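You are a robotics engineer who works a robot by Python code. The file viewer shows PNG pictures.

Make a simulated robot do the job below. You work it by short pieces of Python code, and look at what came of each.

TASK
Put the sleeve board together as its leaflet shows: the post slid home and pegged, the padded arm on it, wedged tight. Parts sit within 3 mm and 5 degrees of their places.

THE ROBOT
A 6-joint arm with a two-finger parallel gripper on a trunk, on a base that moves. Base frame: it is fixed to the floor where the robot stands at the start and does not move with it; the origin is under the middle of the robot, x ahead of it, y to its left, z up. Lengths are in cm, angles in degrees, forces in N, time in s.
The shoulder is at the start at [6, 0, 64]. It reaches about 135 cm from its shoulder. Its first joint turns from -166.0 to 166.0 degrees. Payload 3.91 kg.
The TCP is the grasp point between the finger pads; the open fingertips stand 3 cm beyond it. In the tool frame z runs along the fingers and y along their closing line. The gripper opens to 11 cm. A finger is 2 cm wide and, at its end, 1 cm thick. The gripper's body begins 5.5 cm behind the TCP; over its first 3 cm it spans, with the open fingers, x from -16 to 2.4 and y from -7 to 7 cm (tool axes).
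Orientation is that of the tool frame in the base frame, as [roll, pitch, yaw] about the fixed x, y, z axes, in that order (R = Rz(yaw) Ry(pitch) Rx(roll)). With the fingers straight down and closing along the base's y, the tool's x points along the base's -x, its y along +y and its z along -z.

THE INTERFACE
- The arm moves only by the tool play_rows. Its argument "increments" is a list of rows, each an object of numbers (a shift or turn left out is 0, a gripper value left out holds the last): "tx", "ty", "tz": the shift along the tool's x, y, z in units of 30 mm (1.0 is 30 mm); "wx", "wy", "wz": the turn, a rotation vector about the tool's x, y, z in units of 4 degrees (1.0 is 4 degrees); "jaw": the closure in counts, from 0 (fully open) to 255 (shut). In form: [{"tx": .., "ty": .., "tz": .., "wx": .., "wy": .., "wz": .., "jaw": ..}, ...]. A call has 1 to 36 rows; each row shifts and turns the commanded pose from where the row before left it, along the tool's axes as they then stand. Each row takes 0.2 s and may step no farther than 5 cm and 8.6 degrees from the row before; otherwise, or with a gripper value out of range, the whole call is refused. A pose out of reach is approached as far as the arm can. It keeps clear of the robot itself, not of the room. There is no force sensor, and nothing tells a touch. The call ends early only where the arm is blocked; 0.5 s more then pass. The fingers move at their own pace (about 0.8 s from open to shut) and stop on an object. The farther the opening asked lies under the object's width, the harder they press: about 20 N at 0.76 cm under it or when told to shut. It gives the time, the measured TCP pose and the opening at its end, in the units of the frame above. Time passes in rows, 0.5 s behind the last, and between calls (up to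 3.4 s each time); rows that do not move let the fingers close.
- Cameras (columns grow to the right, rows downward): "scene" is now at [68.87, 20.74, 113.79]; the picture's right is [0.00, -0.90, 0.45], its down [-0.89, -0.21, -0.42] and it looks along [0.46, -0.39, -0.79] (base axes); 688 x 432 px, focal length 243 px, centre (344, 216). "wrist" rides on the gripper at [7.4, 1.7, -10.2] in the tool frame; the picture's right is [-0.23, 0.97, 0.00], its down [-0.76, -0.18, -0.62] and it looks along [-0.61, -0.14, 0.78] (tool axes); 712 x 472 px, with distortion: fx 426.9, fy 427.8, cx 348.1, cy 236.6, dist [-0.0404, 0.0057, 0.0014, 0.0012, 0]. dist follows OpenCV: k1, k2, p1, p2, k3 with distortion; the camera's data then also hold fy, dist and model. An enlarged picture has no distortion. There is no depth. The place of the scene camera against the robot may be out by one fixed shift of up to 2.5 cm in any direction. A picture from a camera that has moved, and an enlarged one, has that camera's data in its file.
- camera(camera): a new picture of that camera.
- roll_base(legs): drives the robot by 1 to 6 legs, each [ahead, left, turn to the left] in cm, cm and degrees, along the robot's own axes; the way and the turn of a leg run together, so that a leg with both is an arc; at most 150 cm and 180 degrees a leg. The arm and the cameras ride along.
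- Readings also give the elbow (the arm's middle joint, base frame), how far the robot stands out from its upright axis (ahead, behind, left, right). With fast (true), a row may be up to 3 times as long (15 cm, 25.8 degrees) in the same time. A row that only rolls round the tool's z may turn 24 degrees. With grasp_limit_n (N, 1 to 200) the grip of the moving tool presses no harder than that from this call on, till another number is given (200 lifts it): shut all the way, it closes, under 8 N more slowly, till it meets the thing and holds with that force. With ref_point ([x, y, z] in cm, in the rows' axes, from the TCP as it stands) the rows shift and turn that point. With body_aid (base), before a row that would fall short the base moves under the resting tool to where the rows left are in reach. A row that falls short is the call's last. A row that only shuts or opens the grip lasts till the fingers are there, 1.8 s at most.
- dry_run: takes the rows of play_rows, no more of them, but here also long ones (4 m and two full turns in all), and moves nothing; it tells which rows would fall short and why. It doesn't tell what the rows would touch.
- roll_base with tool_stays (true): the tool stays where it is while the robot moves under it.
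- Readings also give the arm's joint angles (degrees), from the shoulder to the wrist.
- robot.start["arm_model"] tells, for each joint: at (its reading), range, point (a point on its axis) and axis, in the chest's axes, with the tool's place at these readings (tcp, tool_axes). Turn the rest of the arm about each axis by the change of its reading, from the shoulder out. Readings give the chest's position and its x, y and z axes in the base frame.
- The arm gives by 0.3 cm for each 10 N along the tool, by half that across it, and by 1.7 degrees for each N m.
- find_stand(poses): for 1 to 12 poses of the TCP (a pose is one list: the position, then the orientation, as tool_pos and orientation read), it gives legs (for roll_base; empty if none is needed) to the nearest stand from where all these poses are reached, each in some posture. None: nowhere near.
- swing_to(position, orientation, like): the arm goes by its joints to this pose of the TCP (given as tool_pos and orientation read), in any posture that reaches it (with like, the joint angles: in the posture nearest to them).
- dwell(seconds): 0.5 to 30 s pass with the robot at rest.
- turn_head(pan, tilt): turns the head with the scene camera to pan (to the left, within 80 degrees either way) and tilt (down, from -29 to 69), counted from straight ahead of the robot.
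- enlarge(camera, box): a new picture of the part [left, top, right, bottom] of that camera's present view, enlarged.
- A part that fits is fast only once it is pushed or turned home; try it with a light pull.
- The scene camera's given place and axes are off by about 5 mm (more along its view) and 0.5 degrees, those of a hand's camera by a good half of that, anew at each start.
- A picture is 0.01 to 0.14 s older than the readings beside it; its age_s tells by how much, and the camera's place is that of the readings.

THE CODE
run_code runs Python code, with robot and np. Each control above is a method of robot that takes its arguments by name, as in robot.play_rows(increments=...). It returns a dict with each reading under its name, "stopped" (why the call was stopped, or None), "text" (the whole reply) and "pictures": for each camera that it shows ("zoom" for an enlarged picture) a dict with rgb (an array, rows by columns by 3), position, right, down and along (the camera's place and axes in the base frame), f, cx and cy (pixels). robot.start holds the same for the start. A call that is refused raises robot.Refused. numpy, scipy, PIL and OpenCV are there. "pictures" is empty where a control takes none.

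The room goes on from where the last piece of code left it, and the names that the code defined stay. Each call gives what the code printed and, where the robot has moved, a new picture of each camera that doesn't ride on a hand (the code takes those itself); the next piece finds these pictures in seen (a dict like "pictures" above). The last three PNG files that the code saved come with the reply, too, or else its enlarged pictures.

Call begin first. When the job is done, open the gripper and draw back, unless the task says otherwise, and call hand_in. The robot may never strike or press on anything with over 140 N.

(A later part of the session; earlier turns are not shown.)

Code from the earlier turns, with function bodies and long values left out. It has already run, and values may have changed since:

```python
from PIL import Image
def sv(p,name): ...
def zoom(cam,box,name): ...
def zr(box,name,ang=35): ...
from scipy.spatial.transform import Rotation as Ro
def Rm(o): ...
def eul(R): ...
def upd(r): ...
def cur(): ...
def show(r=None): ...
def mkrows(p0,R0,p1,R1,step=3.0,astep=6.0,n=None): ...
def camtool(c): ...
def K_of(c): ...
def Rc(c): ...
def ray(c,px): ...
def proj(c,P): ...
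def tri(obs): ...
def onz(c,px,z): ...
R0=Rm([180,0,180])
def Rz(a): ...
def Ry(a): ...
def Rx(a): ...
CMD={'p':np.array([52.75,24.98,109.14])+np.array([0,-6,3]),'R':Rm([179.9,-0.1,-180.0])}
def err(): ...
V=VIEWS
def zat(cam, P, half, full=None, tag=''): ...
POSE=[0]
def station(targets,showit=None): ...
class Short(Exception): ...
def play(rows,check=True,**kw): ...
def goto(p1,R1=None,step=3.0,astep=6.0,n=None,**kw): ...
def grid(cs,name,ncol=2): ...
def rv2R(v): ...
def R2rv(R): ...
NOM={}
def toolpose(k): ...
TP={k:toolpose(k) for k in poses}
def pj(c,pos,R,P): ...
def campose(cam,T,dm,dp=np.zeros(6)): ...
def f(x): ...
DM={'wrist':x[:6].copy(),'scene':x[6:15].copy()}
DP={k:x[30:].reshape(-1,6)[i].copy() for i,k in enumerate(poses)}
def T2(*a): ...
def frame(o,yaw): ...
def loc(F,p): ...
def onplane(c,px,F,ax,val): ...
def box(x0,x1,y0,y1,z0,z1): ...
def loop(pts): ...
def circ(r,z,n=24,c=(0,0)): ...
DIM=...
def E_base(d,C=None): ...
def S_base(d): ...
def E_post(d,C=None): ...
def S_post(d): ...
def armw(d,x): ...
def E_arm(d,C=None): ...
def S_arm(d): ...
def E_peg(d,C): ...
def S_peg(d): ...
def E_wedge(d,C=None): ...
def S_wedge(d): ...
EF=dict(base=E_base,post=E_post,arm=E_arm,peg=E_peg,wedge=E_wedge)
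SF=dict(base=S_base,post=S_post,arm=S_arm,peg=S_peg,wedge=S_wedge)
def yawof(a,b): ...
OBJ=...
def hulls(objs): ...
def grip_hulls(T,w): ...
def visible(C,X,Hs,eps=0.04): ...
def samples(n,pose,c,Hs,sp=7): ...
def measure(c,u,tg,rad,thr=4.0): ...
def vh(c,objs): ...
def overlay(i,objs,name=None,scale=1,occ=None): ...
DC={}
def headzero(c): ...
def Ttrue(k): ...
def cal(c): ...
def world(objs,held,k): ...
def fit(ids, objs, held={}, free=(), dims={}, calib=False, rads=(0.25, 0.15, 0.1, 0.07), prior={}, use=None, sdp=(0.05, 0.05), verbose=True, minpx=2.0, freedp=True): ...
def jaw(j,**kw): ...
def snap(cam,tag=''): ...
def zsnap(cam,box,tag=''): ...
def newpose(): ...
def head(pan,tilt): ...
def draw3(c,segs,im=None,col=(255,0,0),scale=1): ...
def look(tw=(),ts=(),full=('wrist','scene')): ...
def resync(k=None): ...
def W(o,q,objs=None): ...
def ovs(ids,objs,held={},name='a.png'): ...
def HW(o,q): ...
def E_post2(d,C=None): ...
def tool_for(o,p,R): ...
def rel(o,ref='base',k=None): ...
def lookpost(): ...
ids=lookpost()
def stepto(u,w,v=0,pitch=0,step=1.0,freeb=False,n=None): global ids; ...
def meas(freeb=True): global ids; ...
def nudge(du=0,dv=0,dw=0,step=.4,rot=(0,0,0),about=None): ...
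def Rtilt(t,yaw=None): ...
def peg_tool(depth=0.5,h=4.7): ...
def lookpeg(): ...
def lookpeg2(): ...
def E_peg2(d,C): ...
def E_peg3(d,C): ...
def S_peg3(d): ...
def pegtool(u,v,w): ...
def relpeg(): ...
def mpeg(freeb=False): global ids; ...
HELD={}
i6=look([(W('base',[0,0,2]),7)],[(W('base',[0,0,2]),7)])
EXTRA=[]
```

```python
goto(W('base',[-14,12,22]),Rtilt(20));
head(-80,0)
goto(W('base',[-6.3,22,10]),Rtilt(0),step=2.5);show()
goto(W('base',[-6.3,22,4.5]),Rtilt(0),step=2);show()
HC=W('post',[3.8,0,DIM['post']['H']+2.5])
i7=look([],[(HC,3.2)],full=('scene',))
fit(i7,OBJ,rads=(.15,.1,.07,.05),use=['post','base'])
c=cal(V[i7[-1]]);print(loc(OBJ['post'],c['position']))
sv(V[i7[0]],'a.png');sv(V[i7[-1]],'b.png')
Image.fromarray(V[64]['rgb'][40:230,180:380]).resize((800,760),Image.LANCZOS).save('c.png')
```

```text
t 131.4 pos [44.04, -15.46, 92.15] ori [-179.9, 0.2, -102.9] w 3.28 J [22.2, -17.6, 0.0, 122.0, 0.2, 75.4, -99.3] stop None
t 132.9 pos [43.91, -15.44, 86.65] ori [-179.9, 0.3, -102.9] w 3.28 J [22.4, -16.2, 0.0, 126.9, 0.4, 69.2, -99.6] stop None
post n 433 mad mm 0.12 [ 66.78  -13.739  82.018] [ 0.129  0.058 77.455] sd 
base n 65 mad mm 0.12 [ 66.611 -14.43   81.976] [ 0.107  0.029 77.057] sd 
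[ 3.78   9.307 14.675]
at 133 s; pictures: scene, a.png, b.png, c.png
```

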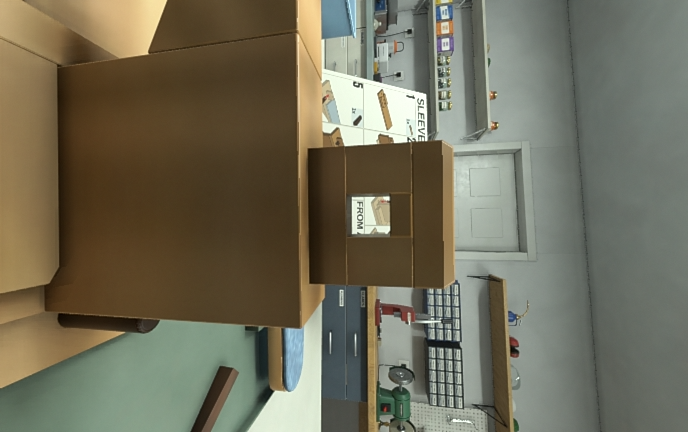

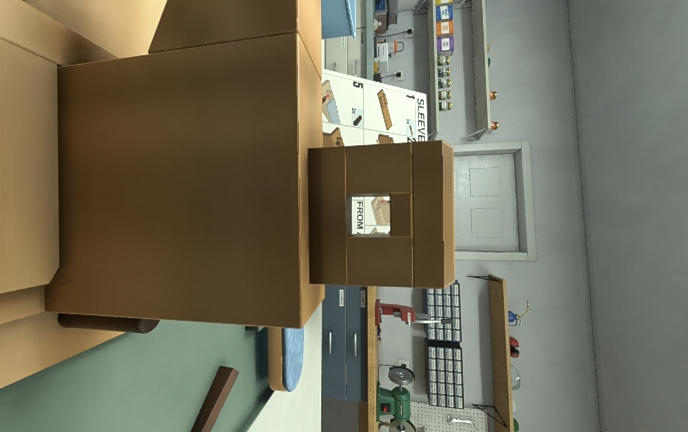

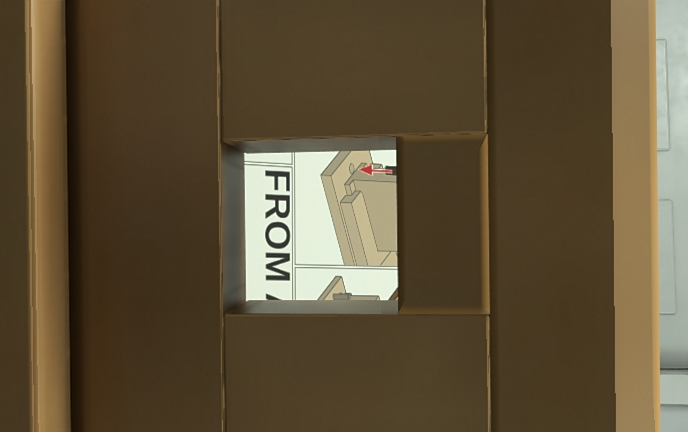

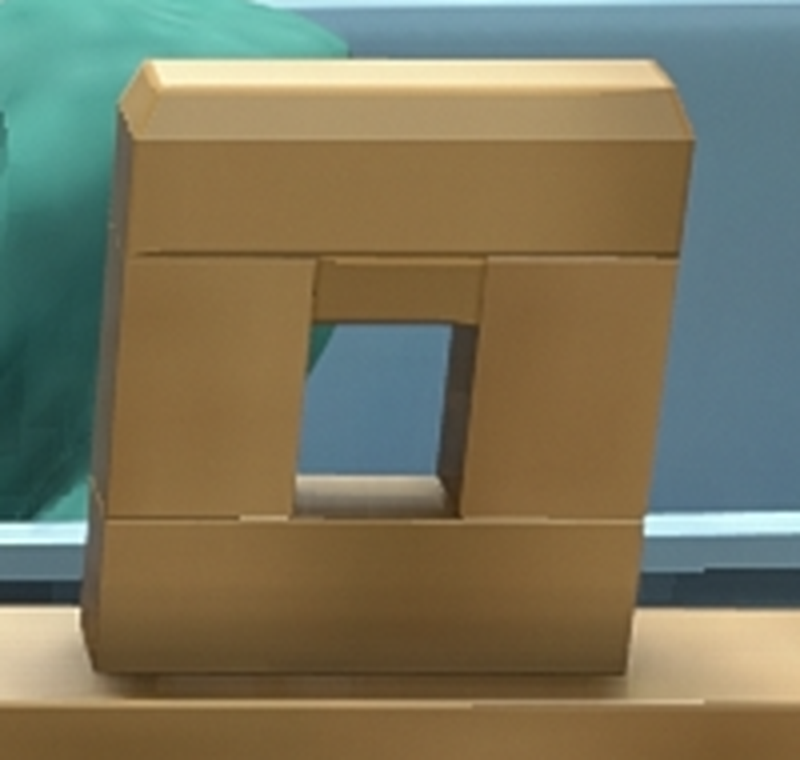

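```python
import inspect
HS=[1000];HM={}
_head=head
def head(pan,tilt): _head(pan,tilt);HS[0]+=1
_s2,_z2=snap,zsnap
def snap(cam,tag=''):
    c=_s2(cam,tag);c['hs']=HS[0];return c
def zsnap(cam,box,tag=''):
    c=_z2(cam,box,tag);c['hs']=HS[0];return c
def hk(c): return c.get('hs',c['pose'])
def cal(c):
    k=c['pose'];p,R=Ttrue(k);dm=DM[c['cam']]
    if c['cam']=='wrist' or headzero(c):
        pos=p+R@(NOM[c['cam']][0]+dm[:3])+(dm[6:9] if len(dm)>6 else 0); Rr=R@NOM[c['cam']][1]@rv2R(dm[3:6])
    else:
        h=hk(c)
        if h not in HM: HM[h]=(TP[k][1].T@(c['position']-TP[k][0]),Ro.from_matrix(TP[k][1].T@Rc(c)).as_matrix())
        t,Q=HM[h];dc=DC.get(h,np.zeros(6))
        pos=p+R@(t+Q@NOM['scene'][1].T@dm[:3]+dc[:3])+dm[6:9]; Rr=R@rv2R(dc[3:])@Q@rv2R(dm[3:6])
    d=dict(c); d['position']=pos; d['right'],d['down'],d['along']=Rr.T
    if d.get('fy') is None: d['fy']=d['f']
    return d
def fit(ids,objs,held={},free=(),dims={},rads=(.25,.15,.1,.07),prior={},use=None,sdp=(.07,.07),verbose=True,minpx=2.0,fixhead=False):
    ks=sorted(set(V[i]['pose'] for i in ids));idx={};n=0
    def add(key,m):
        nonlocal n; idx[key]=np.arange(n,n+m); n+=m
    for o in free: add(('o',o),6)
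    for o,kk in dims.items(): add(('d',o),len(kk))
    for k in ks: add(('p',k),6);DP.setdefault(k,np.zeros(6))
    hs=[] if fixhead else sorted(set(hk(V[i]) for i in ids if V[i]['cam']=='scene' and not headzero(V[i])))
    for h in hs: add(('c',h),6);DC.setdefault(h,np.zeros(6))
    start={o:(held if o in held else objs)[o] for o in free};d0={o:dict(DIM[o]) for o in dims}
    use=use or list(objs)+list(held)
    for rad in rads:
        obs=[]
        for i in ids:
            c=cal(V[i]);Wo=world(objs,held,c['pose']);Hs=hulls(Wo)+grip_hulls(Ttrue(c['pose']),c.get('w',11.0))+EXTRA
            for o in use:
                ei,t,X,u,tg=samples(o,Wo[o],c,Hs)
                if len(u)==0: continue
                ppc=c['f']/((X-c['position'])@c['along'])
                m,nr,ok,g=measure(c,u,tg,np.clip(rad*ppc,minpx,40))
                sig=np.sqrt(.35**2+(.012*ppc)**2)
                if ok.sum(): obs.append((i,o,ei[ok],t[ok],m[ok],nr[ok],sig[ok],ppc[ok],c['position']))
        for it in range(4):
            A=np.zeros((n,n));b=np.zeros(n);stat={}
            for i,o,ei,t,m,nr,sig,ppc,C0 in obs:
                c=cal(V[i]);k=c['pose'];C=c['position'];Rr=Rc(c);pt,Rt=Ttrue(k);p,R=world(objs,held,k)[o];Cl=R.T@(C-p)
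                def pts(d):
                    E=np.array(EF[o](d,Cl),float);e=np.minimum(ei,len(E)-1);return E[e,0]*(1-t[:,None])+E[e,1]*t[:,None]
                Xl=pts(DIM[o]);X=Xl@R.T+p;u=pj(c,C,Rr,X);r=((u-m)*nr).sum(1)
                g=np.stack([((pj(c,C,Rr,X+e*1e-3)-u)*nr).sum(1)/1e-3 for e in np.eye(3)],1);rd=np.pi/180
                cols=[];J=[]
                if o in free:
                    j=np.c_[g,np.cross(X-p,g)*rd]
                    if o in held: j=np.c_[j[:,:3]@Rt,j[:,3:]@Rt]
                    cols.append(idx['o',o]);J.append(j)
                if o in dims:
                    cols.append(idx['d',o]);J.append(np.stack([(((pts({**DIM[o],kk:DIM[o][kk]+1e-3})-Xl)@R.T)*g).sum(1)/1e-3 for kk in dims[o]],1))
                if o not in held: cols.append(idx['p',k]);J.append(np.c_[-g,-np.cross(X-pt,g)*rd])
                if c['cam']=='scene' and not headzero(c) and not fixhead: cols.append(idx['c',hk(c)]);J.append(np.c_[-g@Rt,-np.cross(X-C,g)@Rt*rd])
                stat.setdefault(o,[]).append(r/ppc)
                if not cols: continue
                cols=np.concatenate(cols);J=np.hstack(J)
                s=np.maximum(sig,rad*ppc*.25);w=1/(1+(r/s/1.5)**2)/sig**2
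                cnt=np.bincount(ei)[ei];w=w/np.maximum(1,cnt/5)
                A[np.ix_(cols,cols)]+=J.T@(J*w[:,None]);b[cols]+=J.T@(w*r)
            def pri(key,val,sg):
                sg=np.array(sg,float);A[idx[key],idx[key]]+=1/sg**2;b[idx[key]]+=np.array(val)/sg**2
            for o in free:
                p,R=(held if o in held else objs)[o];pri(('o',o),np.r_[p-start[o][0],R2rv(R@start[o][1].T)],prior.get(o,[1,1,1,3,3,3]))
            for o,kk in dims.items(): pri(('d',o),[DIM[o][q]-d0[o][q] for q in kk],[.2]*len(kk))
            for k in ks: pri(('p',k),DP[k],[sdp[0]]*3+[sdp[1]]*3)
            for h in hs: pri(('c',h),DC[h],[.12]*3+[.2]*3)
            dx=-np.linalg.solve(A,b)
            for key,ii in idx.items():
                v=dx[ii]
                if key[0]=='o':
                    D=held if key[1] in held else objs;p,R=D[key[1]];D[key[1]]=(p+v[:3],rv2R(v[3:])@R)
                elif key[0]=='d':
                    for q,vv in zip(dims[key[1]],v): DIM[key[1]][q]+=vv
                elif key[0]=='p': DP[key[1]]=DP[key[1]]+v
                elif key[0]=='c': DC[key[1]]=DC[key[1]]+v
    sd=np.sqrt(np.diag(np.linalg.inv(A)))
    if verbose:
        for o,rr in stat.items():
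            rr=np.concatenate(rr);p,R=(held if o in held else objs)[o]
            print(o,'n',len(rr),'mad mm %.2f'%(10*np.median(abs(rr))),p,eul(R),'sd',sd[idx['o',o]] if o in free else '')
    return sd,idx
c=cal(V[i7[-1]]);H=DIM['post']['H']
for px in [(398,225),(222,225),(487,225),(245,225)]: print(onplane(c,px,OBJ['post'],1,0.798)-[0,0,H],onplane(c,px,OBJ['post'],1,-0.798)-[0,0,H])
print('leaflet',T2((5,(366,105)),(7,(551,82)),(78,(116,143)))[0],T2((5,(52,86)),(7,(238,63)))[0])
goto(W('base',[-6.3,22,28]),Rtilt(0));head(0,-29);jaw(10)
ayaw=eul(OBJ['arm'][1])[2];Ra=Rz(ayaw+180)@R0
Ga=W('arm',[13.8,0,1.17]);print(Ga)
goto([72,-22,110],Ra);goto(Ga+[0,0,12],Ra);show()
def lookarm(o=None): return look([(W('arm',[13,0,0]),9)],[(W('arm',[-3,0,0]),7)])
j1=lookarm();fit(j1,OBJ,rads=(.2,.12,.08,.05));resync()
ovs(j1,OBJ)
```

```text
[3.718 0.798 2.956] [ 3.698 -0.798  2.993]
[3.728 0.798 1.449] [ 3.71  -0.798  1.203]
[3.713 0.798 3.686] [ 3.692 -0.798  3.861]
[3.726 0.798 1.651] [ 3.709 -0.798  1.443]
leaflet [ 96.005 -29.059  80.447] [109.01   10.979  79.91 ]
[ 89.43  -16.331  85.123]
t 143.5 pos [89.34, -16.33, 97.65] ori [-179.6, 0.3, -106.1] w 10.56 J [11.1, 25.2, 0.0, 66.6, 0.3, 87.5, -85.1] stop None
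base n 96 mad mm 0.10 [ 66.611 -14.43   81.976] [ 0.107  0.029 77.057] sd 
arm n 350 mad mm 0.08 [93.234 -3.067 83.934] [  -0.084   -0.08  -106.007] sd 
resync [-0.032  0.082  0.488] [ 0.185 -0.444 -0.091]
at 143 s; pictures: scene, a.png
```

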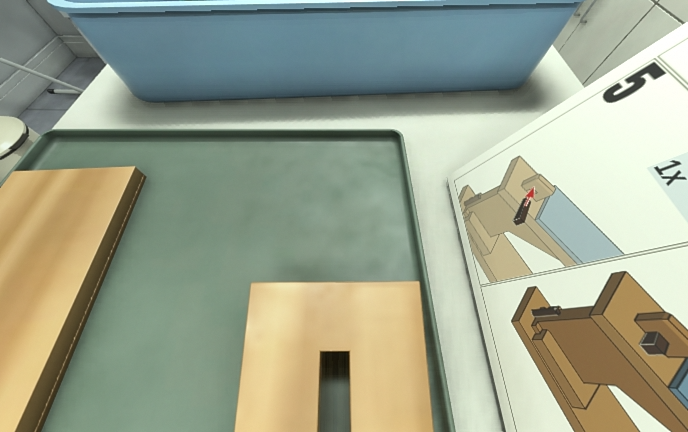

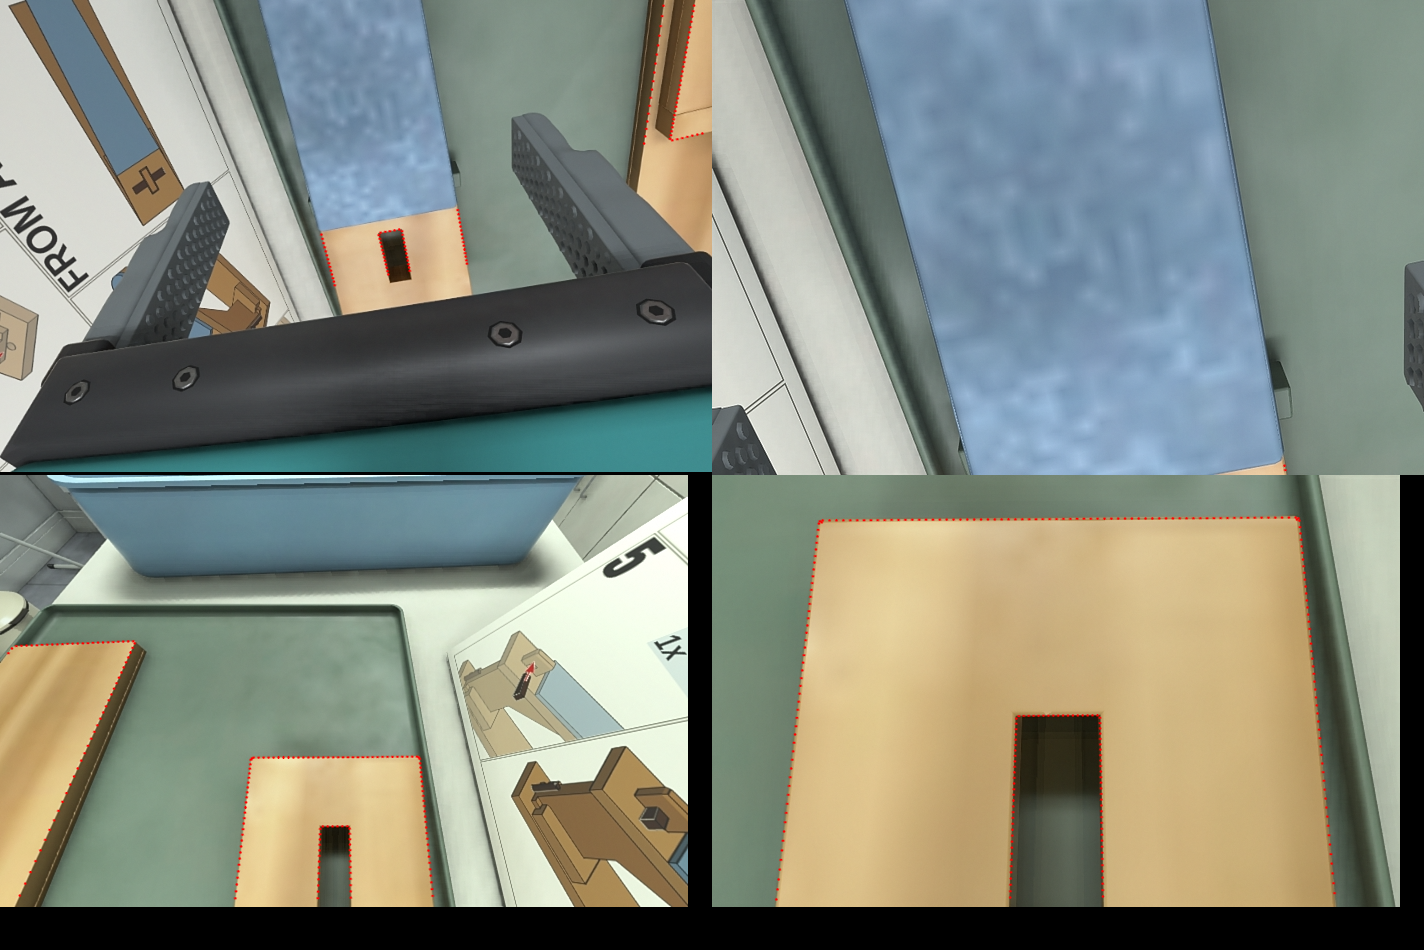

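```python
_Ea=E_arm
def E_arm2(d,C=None):
    E=_Ea(d)
    for s in(1,-1): E+=[((4.6,s*(armw(d,4.6)+d['po']),d['pz']),(31,s*(armw(d,31)+d['po1']),d['pz']))]
    return E
def S_arm2(d):
    S=S_arm(d);S[1][:,1]*=0.975;S[1][:,2]*=0.9;return S
DIM['arm'].update(po=0.0,po1=0.0,pz=0.7);EF['arm']=E_arm2;SF['arm']=S_arm2
goto(Ga+[0,0,5.5],Ra,step=2);show()
j2=lookarm();fit(j1+j2,OBJ,rads=(.2,.12,.08,.05),dims=dict(arm=['po','po1','pz']));resync();print(DIM['arm'])
goto(Ga,Ra,step=1);show()
j3=lookarm();fit(j1+j2+j3,OBJ,rads=(.12,.08,.05),dims=dict(arm=['po','po1','pz']));resync();print(DIM['arm'],DC[HS[0]])
ovs(j3,OBJ)
```

```text
t 144.7 pos [89.63, -16.48, 90.53] ori [179.9, 0.0, -106.2] w 10.56 J [11.1, 25.7, 0.0, 73.1, 0.0, 81.1, -85.0] stop None
base n 116 mad mm 0.08 [ 66.611 -14.43   81.976] [ 0.107  0.029 77.057] sd 
arm n 938 mad mm 0.09 [93.234 -3.067 83.934] [  -0.084   -0.08  -106.007] sd 
resync [ 0.077 -0.057 -0.014] [ 0.013  0.172 -0.093]
{'ml': np.float64(2.5339532484780323), 'mw': np.float64(0.8337995571719056), 'a0': np.float64(-6.4383116160412195), 'w0': np.float64(5.447594090711105), 'w1': np.float64(2.9678384295382028), 'a1': 32.6, 'th': np.float64(1.7711459831316494), 'p0': 4.0, 'ph': 0.8, 'po': np.float64(-0.02098895320643914), 'po1': np.float64(-0.03809780202956446), 'pz': np.float64(0.4854070228051168)}
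t 146.3 pos [89.5, -16.37, 85.01] ori [-179.7, 0.0, -105.7] w 10.56 J [11.1, 26.2, 0.0, 78.2, -0.1, 75.1, -85.5] stop None
base n 116 mad mm 0.10 [ 66.611 -14.43   81.976] [ 0.107  0.029 77.057] sd 
arm n 1270 mad mm 0.08 [93.234 -3.067 83.934] [  -0.084   -0.08  -106.007] sd 
resync [ 0.016  0.067 -0.064] [ 0.041 -0.23   0.467]
{'ml': np.float64(2.5339532484780323), 'mw': np.float64(0.8337995571719056), 'a0': np.float64(-6.4383116160412195), 'w0': np.float64(5.447594090711105), 'w1': np.float64(2.9678384295382028), 'a1': 32.6, 'th': np.float64(1.7711459831316494), 'p0': 4.0, 'ph': 0.8, 'po': np.float64(-0.02583856930046273), 'po1': np.float64(-0.05688580987119466), 'pz': np.float64(0.5477028050141861)} [ 0.071  0.031 -0.007 -0.14  -0.038 -0.106]
at 146 s; pictures: scene, a.png
```

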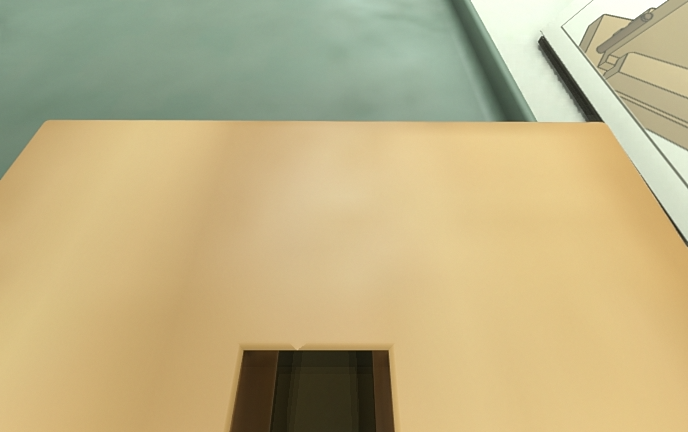

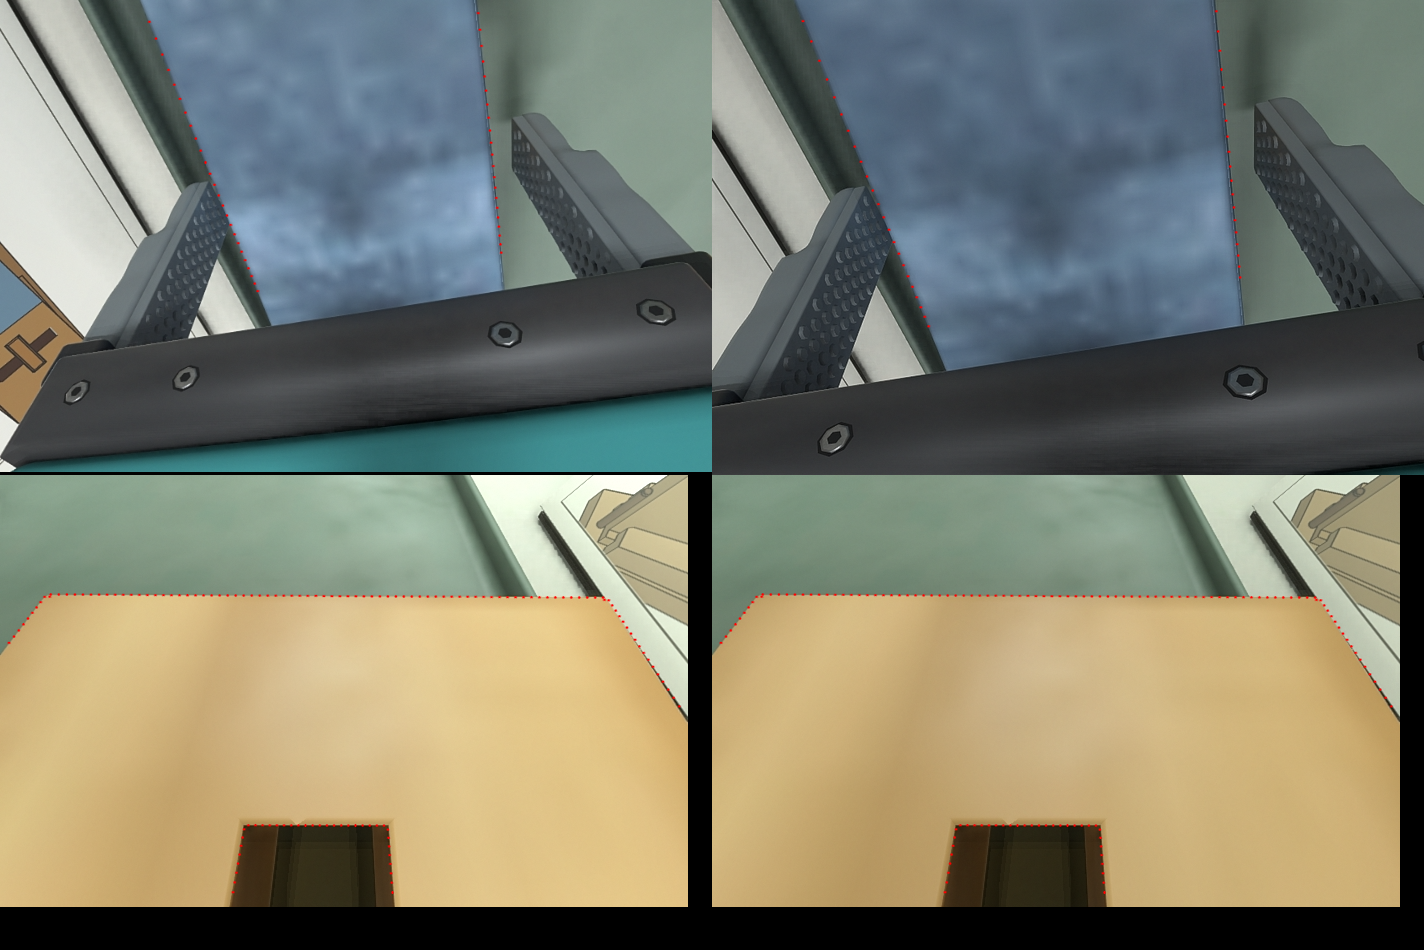

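```python
goto(Ga,Ra)
p,R=CMD['p'],CMD['R'];pp,pR=OBJ['arm'];HA0=(R.T@(pp-p),R.T@pR);print(HA0[0],eul(HA0[1]))
jaw(45);jaw(255);show()
ARM0=OBJ.pop('arm');HELD={'arm':HA0}
def marm(rads=(.3,.2,.12,.07,.05),extra=(),free=()):
    global ids
    ids=look(list(extra),[])
    fit(ids,OBJ,HELD,free=['arm']+list(free),prior=dict(arm=[.3,.3,.2,1,2,1],post=[.1,.1,.01,.05,.05,.3],base=[.1,.1,.01,.02,.02,.3]),rads=rads,fixhead=True)
marm()
goto(CMD['p']+[0,0,2],step=.5);show();marm()
ovs(ids,OBJ,HELD)
```

```text
[-13.798   0.002   1.189] [179.916   0.08   -0.   ]
t 148.2 pos [89.53, -16.34, 85.09] ori [-179.8, 0.0, -106.2] w 8.49 J [11.1, 26.2, 0.0, 78.0, 0.0, 75.4, -85.0] stop None
arm n 158 mad mm 0.14 [-13.818   0.026   1.224] [-179.636   -0.043   -0.049] sd [0.005 0.004 0.005 0.054 0.048 0.022]
t 149.4 pos [89.38, -16.32, 86.9] ori [-180.0, 0.1, -106.1] w 8.49 J [11.1, 26.0, 0.0, 76.5, 0.1, 77.3, -85.1] stop None
arm n 174 mad mm 0.05 [-13.824   0.028   1.252] [179.78    0.335  -0.026] sd [0.005 0.004 0.005 0.052 0.047 0.023]
at 149 s; pictures: scene, a.png
```

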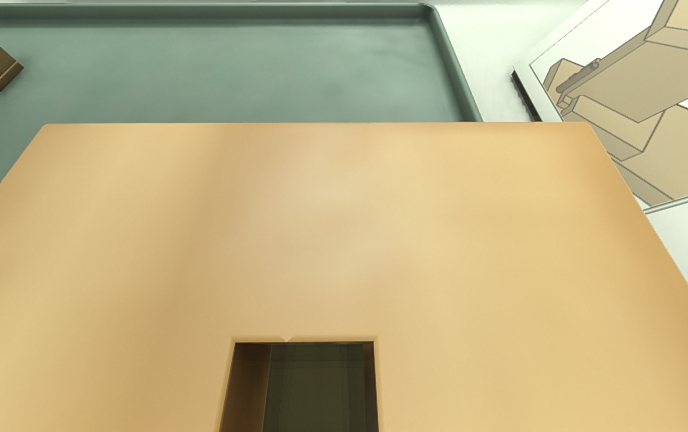

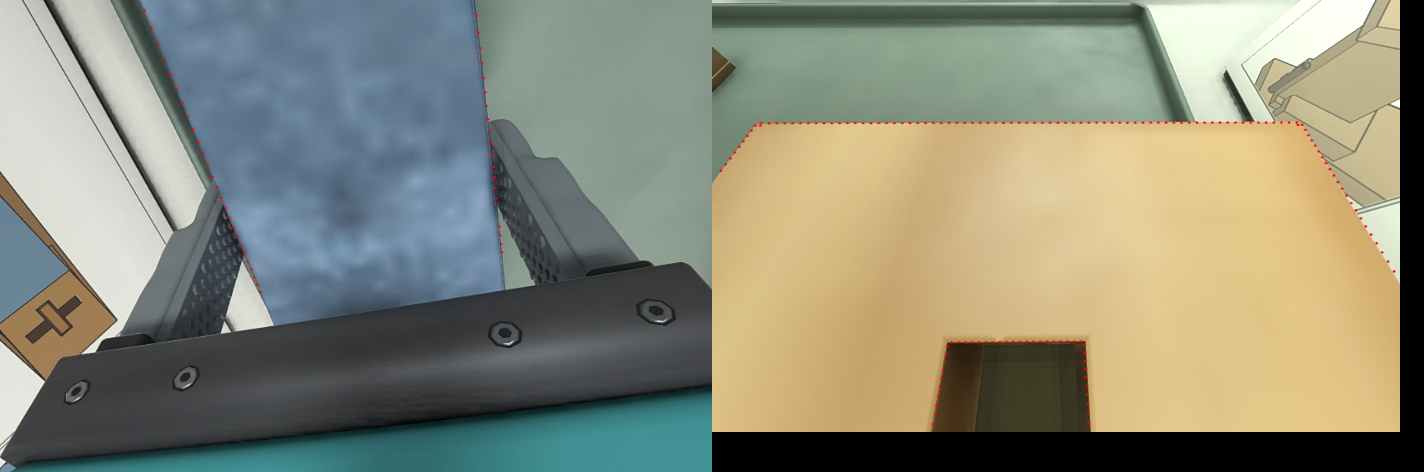

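```python
goto([88.5,-16,107],step=1.8)
goto([72,-2,107],step=2)
goto([72,-2,107],Rz(-15)@R0,astep=4)
goto([72,2,107],Rz(-102.6)@R0,astep=4);show()
marm(extra=[])
ovs(ids,OBJ,HELD)
```

```text
t 165.5 pos [72.27, 2.22, 106.95] ori [-179.7, 0.0, 77.8] w 8.49 J [-1.8, 6.4, 0.0, 82.8, 0.0, 90.8, 104.2] stop None
arm n 189 mad mm 0.07 [-13.825   0.02    1.257] [179.867   0.3    -0.042] sd [0.005 0.004 0.005 0.051 0.045 0.023]
at 165 s; pictures: scene, a.png
```

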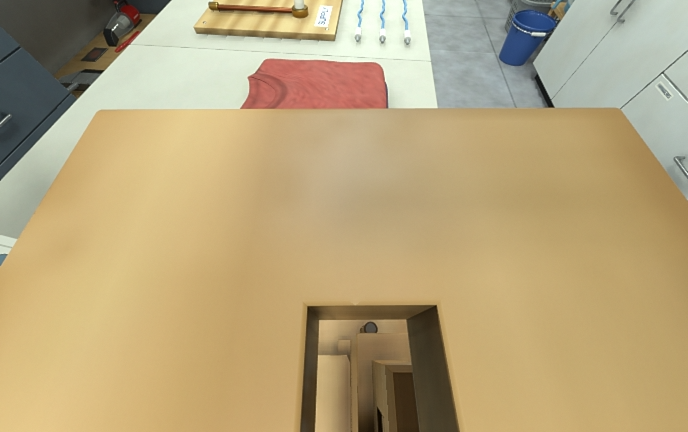

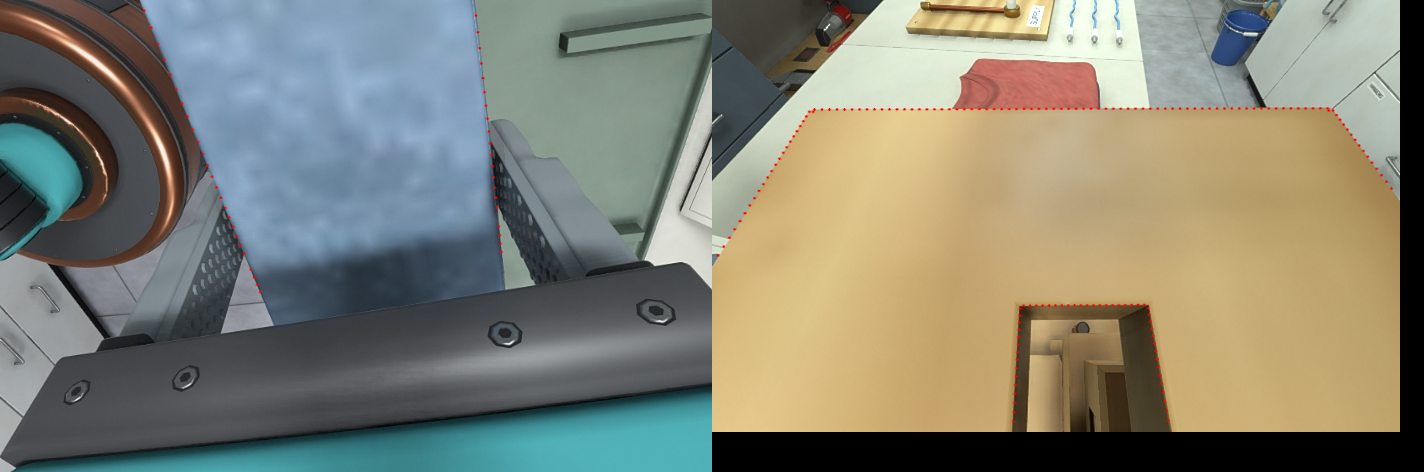

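```python
def S_arm3(d):
    S=S_arm2(d);ml,mw,a0,th=d['ml'],d['mw'],d['a0'],d['th'];w=lambda x:armw(d,x)
    pr=lambda pts:np.array([[x,y,z] for x,y in pts for z in(0,-th)])
    tip=[(d['a1']+d['w1']*np.cos(a),d['w1']*np.sin(a)) for a in np.linspace(-np.pi/2,np.pi/2,7)]
    return [pr([(a0,w(a0)),(a0,-w(a0)),(-ml,w(-ml)),(-ml,-w(-ml))]),pr([(ml,w(ml)),(ml,-w(ml))]+tip)]+[pr([(a0,s*mw),(5,s*mw),(5,s*w(5)),(a0,s*w(a0))]) for s in(1,-1)]+[S[1]]
SF['arm']=S_arm3
_Ea2=E_arm2
def E_arm3(d,C=None):
    ml,mw,th=d['ml'],d['mw'],d['th'];return _Ea2(d)+loop([(-ml,-mw,-th),(ml,-mw,-th),(ml,mw,-th),(-ml,mw,-th)])
EF['arm']=E_arm3
dP=DIM['post'];TCX=(dP['t0']+dP['t1'])/2;ZS=dP['H']+DIM['arm']['th']
def armtool(h,du=0,dv=0): return tool_for('arm',W('post',[TCX+du,dv,ZS+h]),OBJ['post'][1])
def relarm():
    q,e=rel('arm','post');return q-[TCX,0,ZS],e
def marm2(rads=(.2,.12,.07,.05)):
    global ids
    ids=look([],[(HW('arm',[-2,0,-1.5]),3.5)])
    fit(ids,OBJ,HELD,free=['arm'],prior=dict(arm=[.1,.1,.1,.3,.3,.2]),rads=rads,fixhead=True,sdp=(.1,.07));print('DP',DP[POSE[0]],'REL',relarm())
resync()
goto(*armtool(dP['TH']+1.5),step=1);show();marm2();resync()
ovs(ids,OBJ,HELD);sv(V[ids[-1]],'b.png')
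```

```text
resync [ 0.234  0.245 -0.105] [0.044 0.307 0.358]
t 166.9 pos [70.84, 3.48, 103.52] ori [180.0, 0.5, 77.1] w 8.49 J [-3.2, 4.8, 0.0, 88.4, -0.5, 86.7, 106.1] stop None
arm n 354 mad mm 0.08 [-13.83    0.019   1.252] [179.855   0.31   -0.042] sd [0.003 0.003 0.005 0.046 0.044 0.021]
base n 5 mad mm 0.04 [ 66.611 -14.43   81.976] [ 0.107  0.029 77.057] sd 
post n 241 mad mm 0.10 [ 66.78  -13.739  82.018] [ 0.129  0.058 77.455] sd 
DP [-0.079 -0.067  0.061 -0.071 -0.037 -0.057] REL (array([ 0.006, -0.044,  6.835]), array([-0.349,  0.183, -0.342]))
resync [ 0.121 -0.012  0.194] [-0.264 -0.287 -0.34 ]
at 167 s; pictures: scene, a.png, b.png
```

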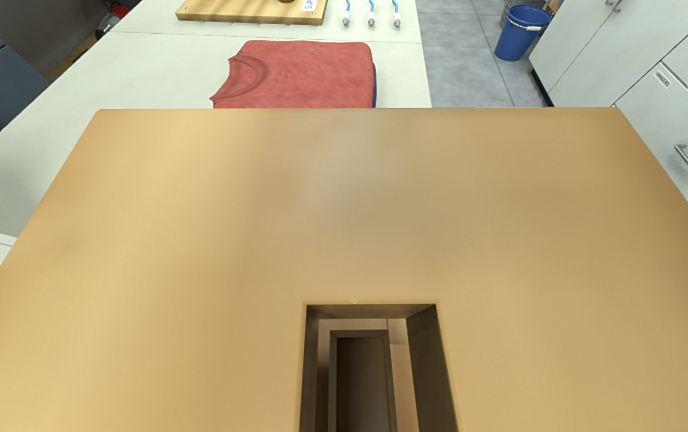

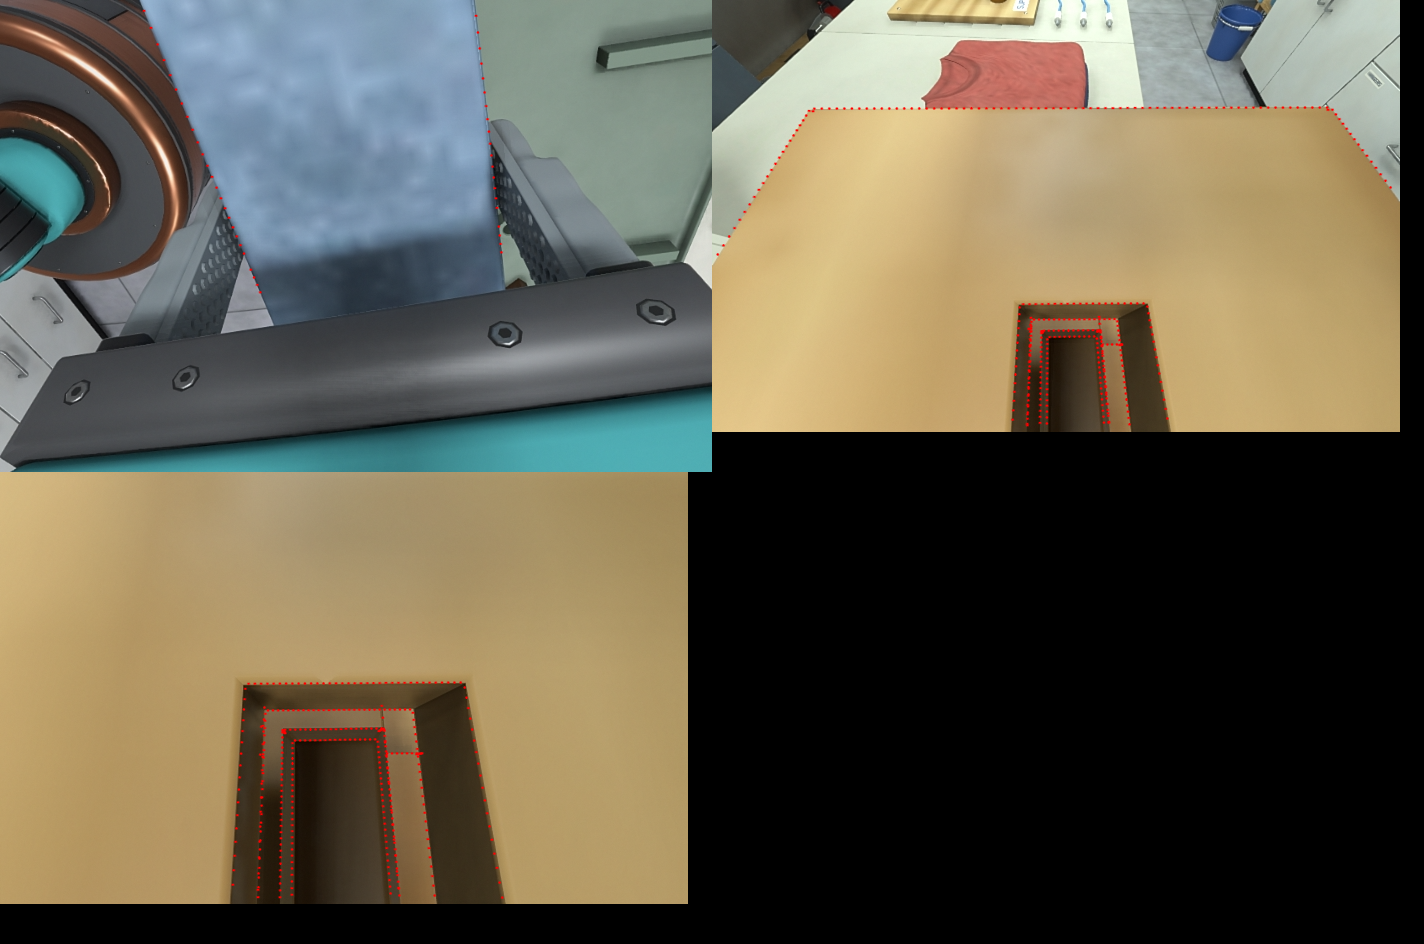

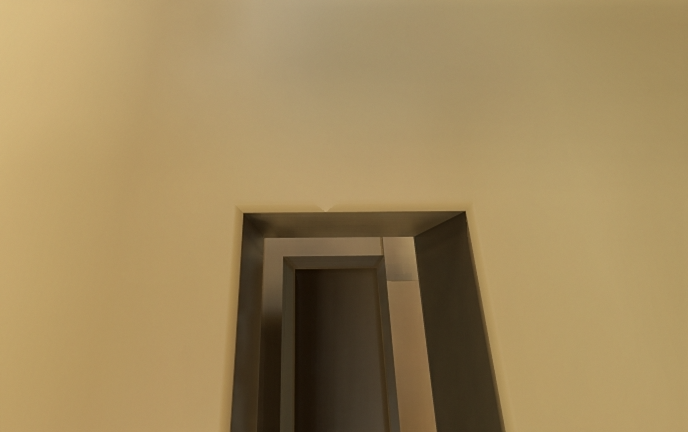

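```python
goto(*armtool(dP['TH']+0.25),step=.4);show();marm2(rads=(.12,.07,.05))
ovs(ids[1:],OBJ,HELD)
```

```text
t 168.2 pos [70.65, 3.58, 102.02] ori [-179.5, 0.5, 77.2] w 8.49 J [-3.2, 4.8, 0.0, 89.9, -0.4, 85.7, 106.1] stop None
arm n 333 mad mm 0.08 [-13.83    0.02    1.253] [179.859   0.295  -0.049] sd [0.003 0.003 0.005 0.046 0.043 0.02 ]
post n 149 mad mm 0.04 [ 66.78  -13.739  82.018] [ 0.129  0.058 77.455] sd 
DP [ 0.04   0.076  0.254 -0.016  0.016 -0.005] REL (array([0.139, 0.093, 5.464]), array([ 0.257,  0.179, -0.258]))
at 168 s; pictures: scene, a.png
```

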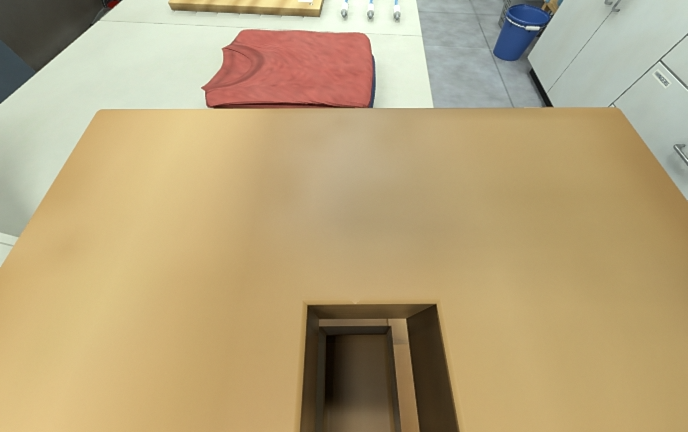

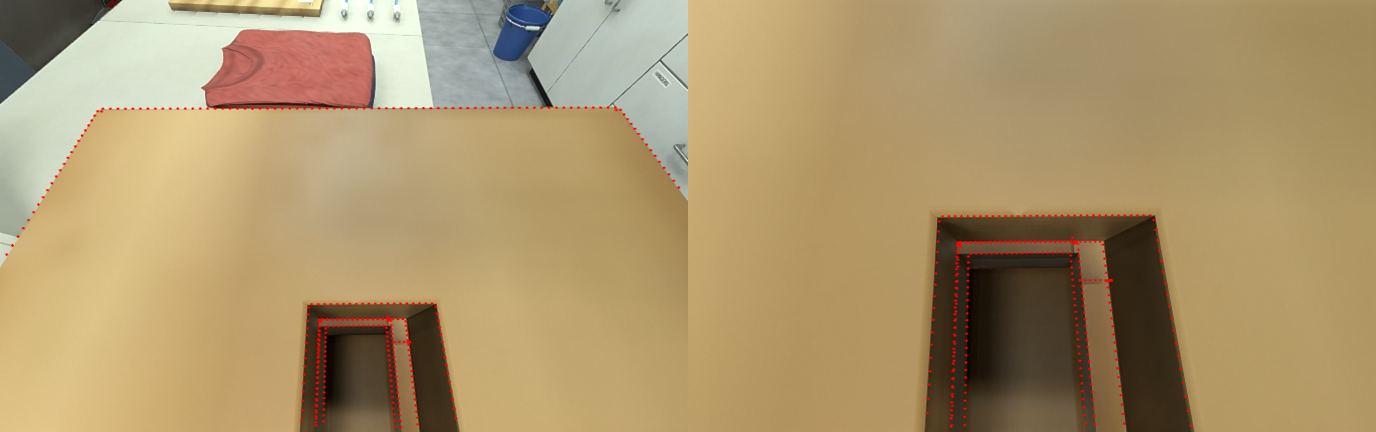

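```python
k=POSE[0];U=OBJ['post'][1][:,0]
DP[k]=np.r_[np.array([0.04,0.076,0.05])-0.2*U,0,0,0]
fit(ids,OBJ,HELD,rads=(.06,.05,.04),fixhead=True,sdp=(.1,.07));print('DP',DP[k],'REL',relarm())
overlay(ids[-1],world(OBJ,HELD,k),'a.png',scale=2)
```

```text
arm n 332 mad mm 0.08 [-13.83    0.02    1.253] [179.859   0.295  -0.049] sd 
base n 5 mad mm 0.08 [ 66.611 -14.43   81.976] [ 0.107  0.029 77.057] sd 
post n 147 mad mm 0.08 [ 66.78  -13.739  82.018] [ 0.129  0.058 77.455] sd 
DP [-0.001 -0.065  0.246 -0.069 -0.01   0.028] REL (array([-0.008,  0.094,  5.467]), array([ 0.219,  0.225, -0.225]))
at 168 s; pictures: a.png
```

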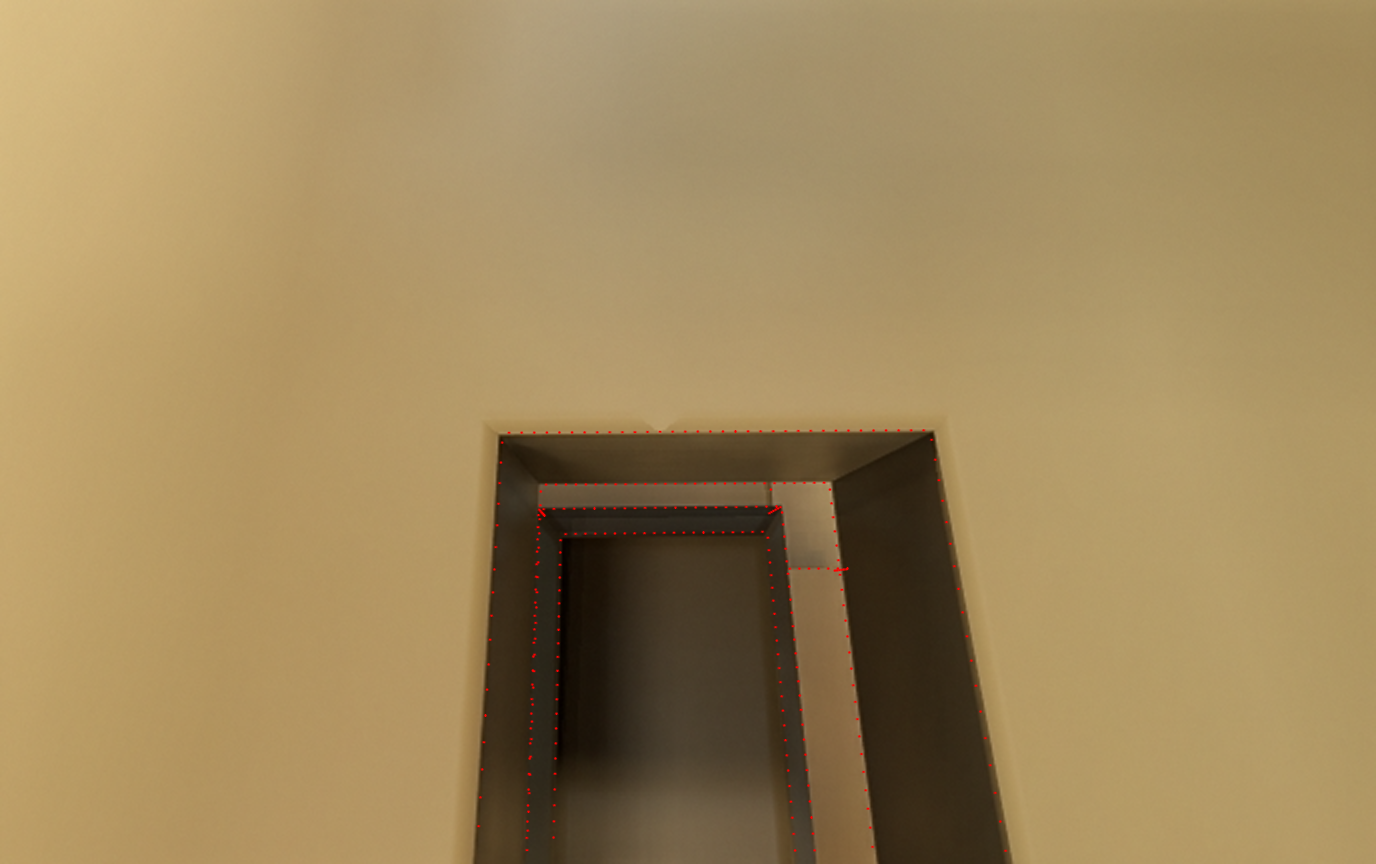

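```python
M=W('post',[TCX,0,ZS+4.5])
nudge(0,-.09,0,rot=(-.15,-.15,.2),about=M)
nudge(0,0,-1.5,step=.2);show();marm2(rads=(.07,.05,.04))
ovs(ids[1:],OBJ,HELD)
```

```text
t 170.5 pos [70.56, 3.37, 100.58] ori [-179.5, 0.1, 77.3] w 8.49 J [-3.0, 4.8, 0.0, 91.5, 0.0, 84.0, 105.7] stop None
arm n 148 mad mm 0.15 [-13.811   0.027   1.376] [179.971  -0.112  -0.211] sd [0.005 0.003 0.012 0.295 0.081 0.026]
post n 106 mad mm 0.02 [ 66.78  -13.739  82.018] [ 0.129  0.058 77.455] sd 
DP [-0.021  0.004 -0.235  0.033 -0.008 -0.022] REL (array([-0.054,  0.144,  3.266]), array([0.415, 0.14 , 0.05 ]))
at 171 s; pictures: scene, a.png
```

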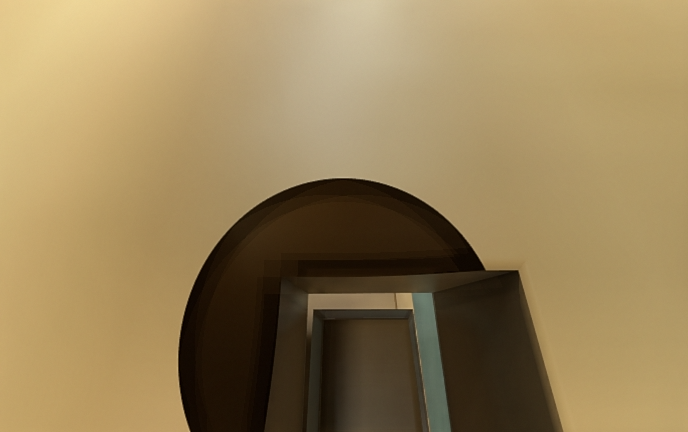

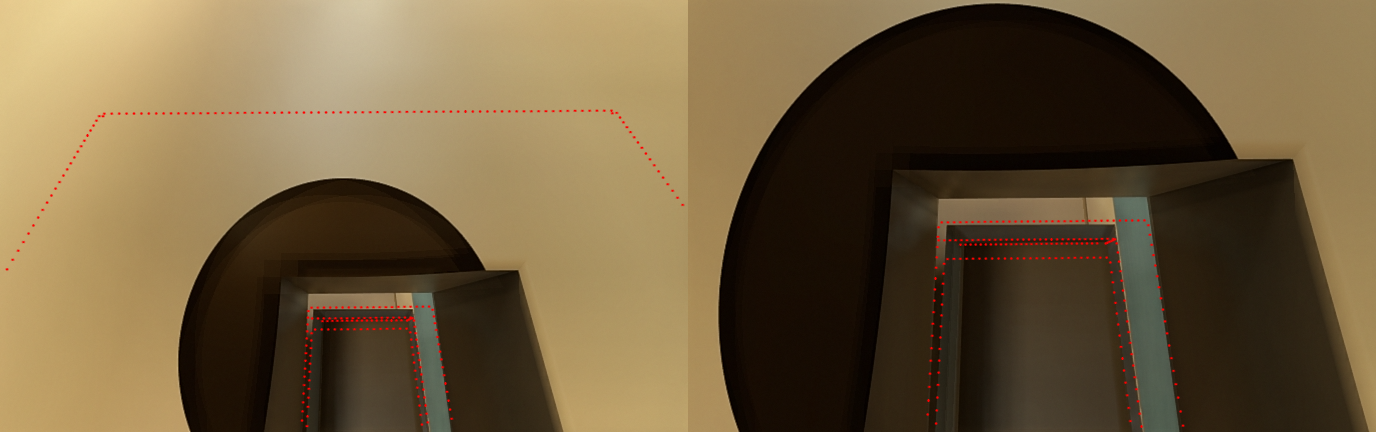

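```python
k=POSE[0];DP[k]=np.zeros(6)
HA1=(np.array([-13.83,0.02,1.253]),Rm([179.859,0.295,-0.049]))
c=cal(V[ids[1]]);TF=Ttrue(k)
# distance from the mortise's apparent width
for z in (-0.2,-0.4,-0.6):
    print(z,onplane(c,(280,277),TF,2,z),onplane(c,(518,271),TF,2,z))
piv=np.array([-1,0,2.0]);Q=Ry(-5.8)
HELD={'arm':(piv+Q@(HA1[0]-piv),Q@HA1[1])};print(HELD)
grid([V[ids[0]],V[ids[1]]]+[overlay(i,world(OBJ,HELD,k)) for i in ids[:2]],'a.png')
```

```text
-0.2 [-16.341   0.887  -0.2  ] [-16.378  -0.986  -0.2  ]
-0.4 [-16.289   0.835  -0.4  ] [-16.322  -0.841  -0.4  ]
-0.6 [-16.237   0.783  -0.6  ] [-16.266  -0.695  -0.6  ]
{'arm': (array([-13.689,   0.02 ,  -0.04 ]), array([[ 0.995, -0.001,  0.096],
       [-0.001, -1.   , -0.002],
       [ 0.096,  0.002, -0.995]]))}
at 171 s; pictures: a.png
```

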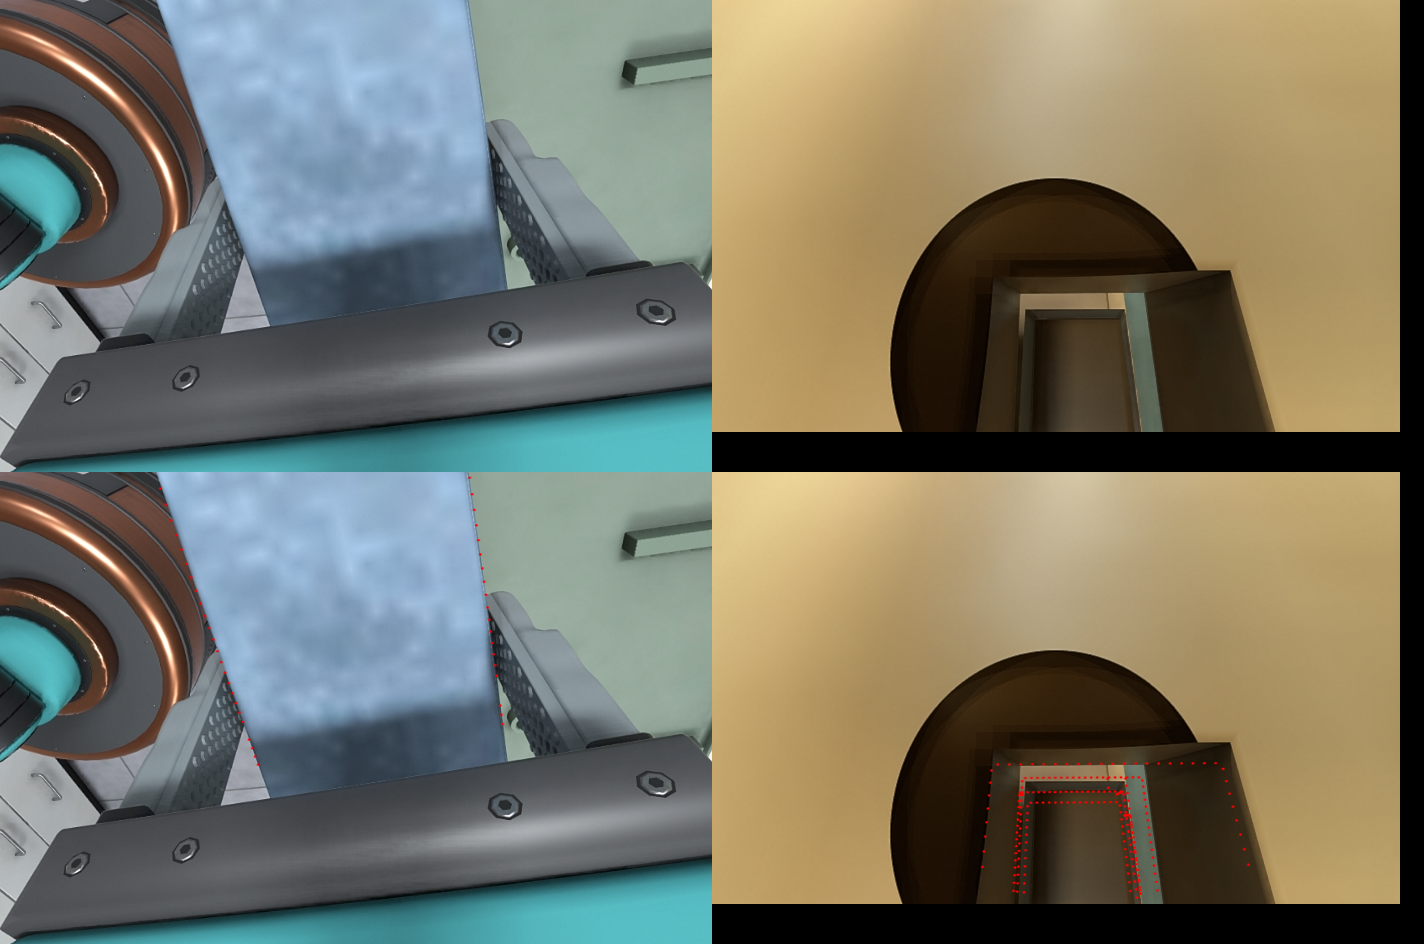

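```python
c=cal(V[ids[2]]);sv(V[ids[2]],'b.png')
zt=dP['H']+dP['TH']-dP['tz']
# tenon shoulder corners and top corners in the enlarged picture
for n,px,z in [('shL',(258,225),zt),('shR',(427,224),zt),('topL',(275,244),zt+dP['tz']),('topR',(418,243),zt+dP['tz'])]: print(n,onplane(c,px,OBJ['post'],2,z))
for z in (0.0,0.2,0.4,0.6):
    print(z,onplane(c,(251,198),OBJ['post'],2,dP['H']+dP['TH']+z),onplane(c,(461,196),OBJ['post'],2,dP['H']+dP['TH']+z))
print(loc(OBJ['post'],c['position']),dP['t0'],dP['t1'])
```

```text
shL [ 1.156 -0.72  16.531]
shR [ 1.159  0.851 16.531]
topL [ 1.357 -0.53  16.914]
topR [ 1.358  0.649 16.914]
0.0 [ 0.989 -0.749 16.914] [ 0.984  1.075 16.914]
0.2 [ 1.028 -0.723 17.114] [ 1.023  1.001 17.114]
0.4 [ 1.068 -0.697 17.314] [ 1.063  0.928 17.314]
0.6 [ 1.107 -0.671 17.514] [ 1.103  0.854 17.514]
[ 1.713 -0.271 20.577] 1.3089064717424717 6.287187453042422
at 171 s; pictures: b.png
```

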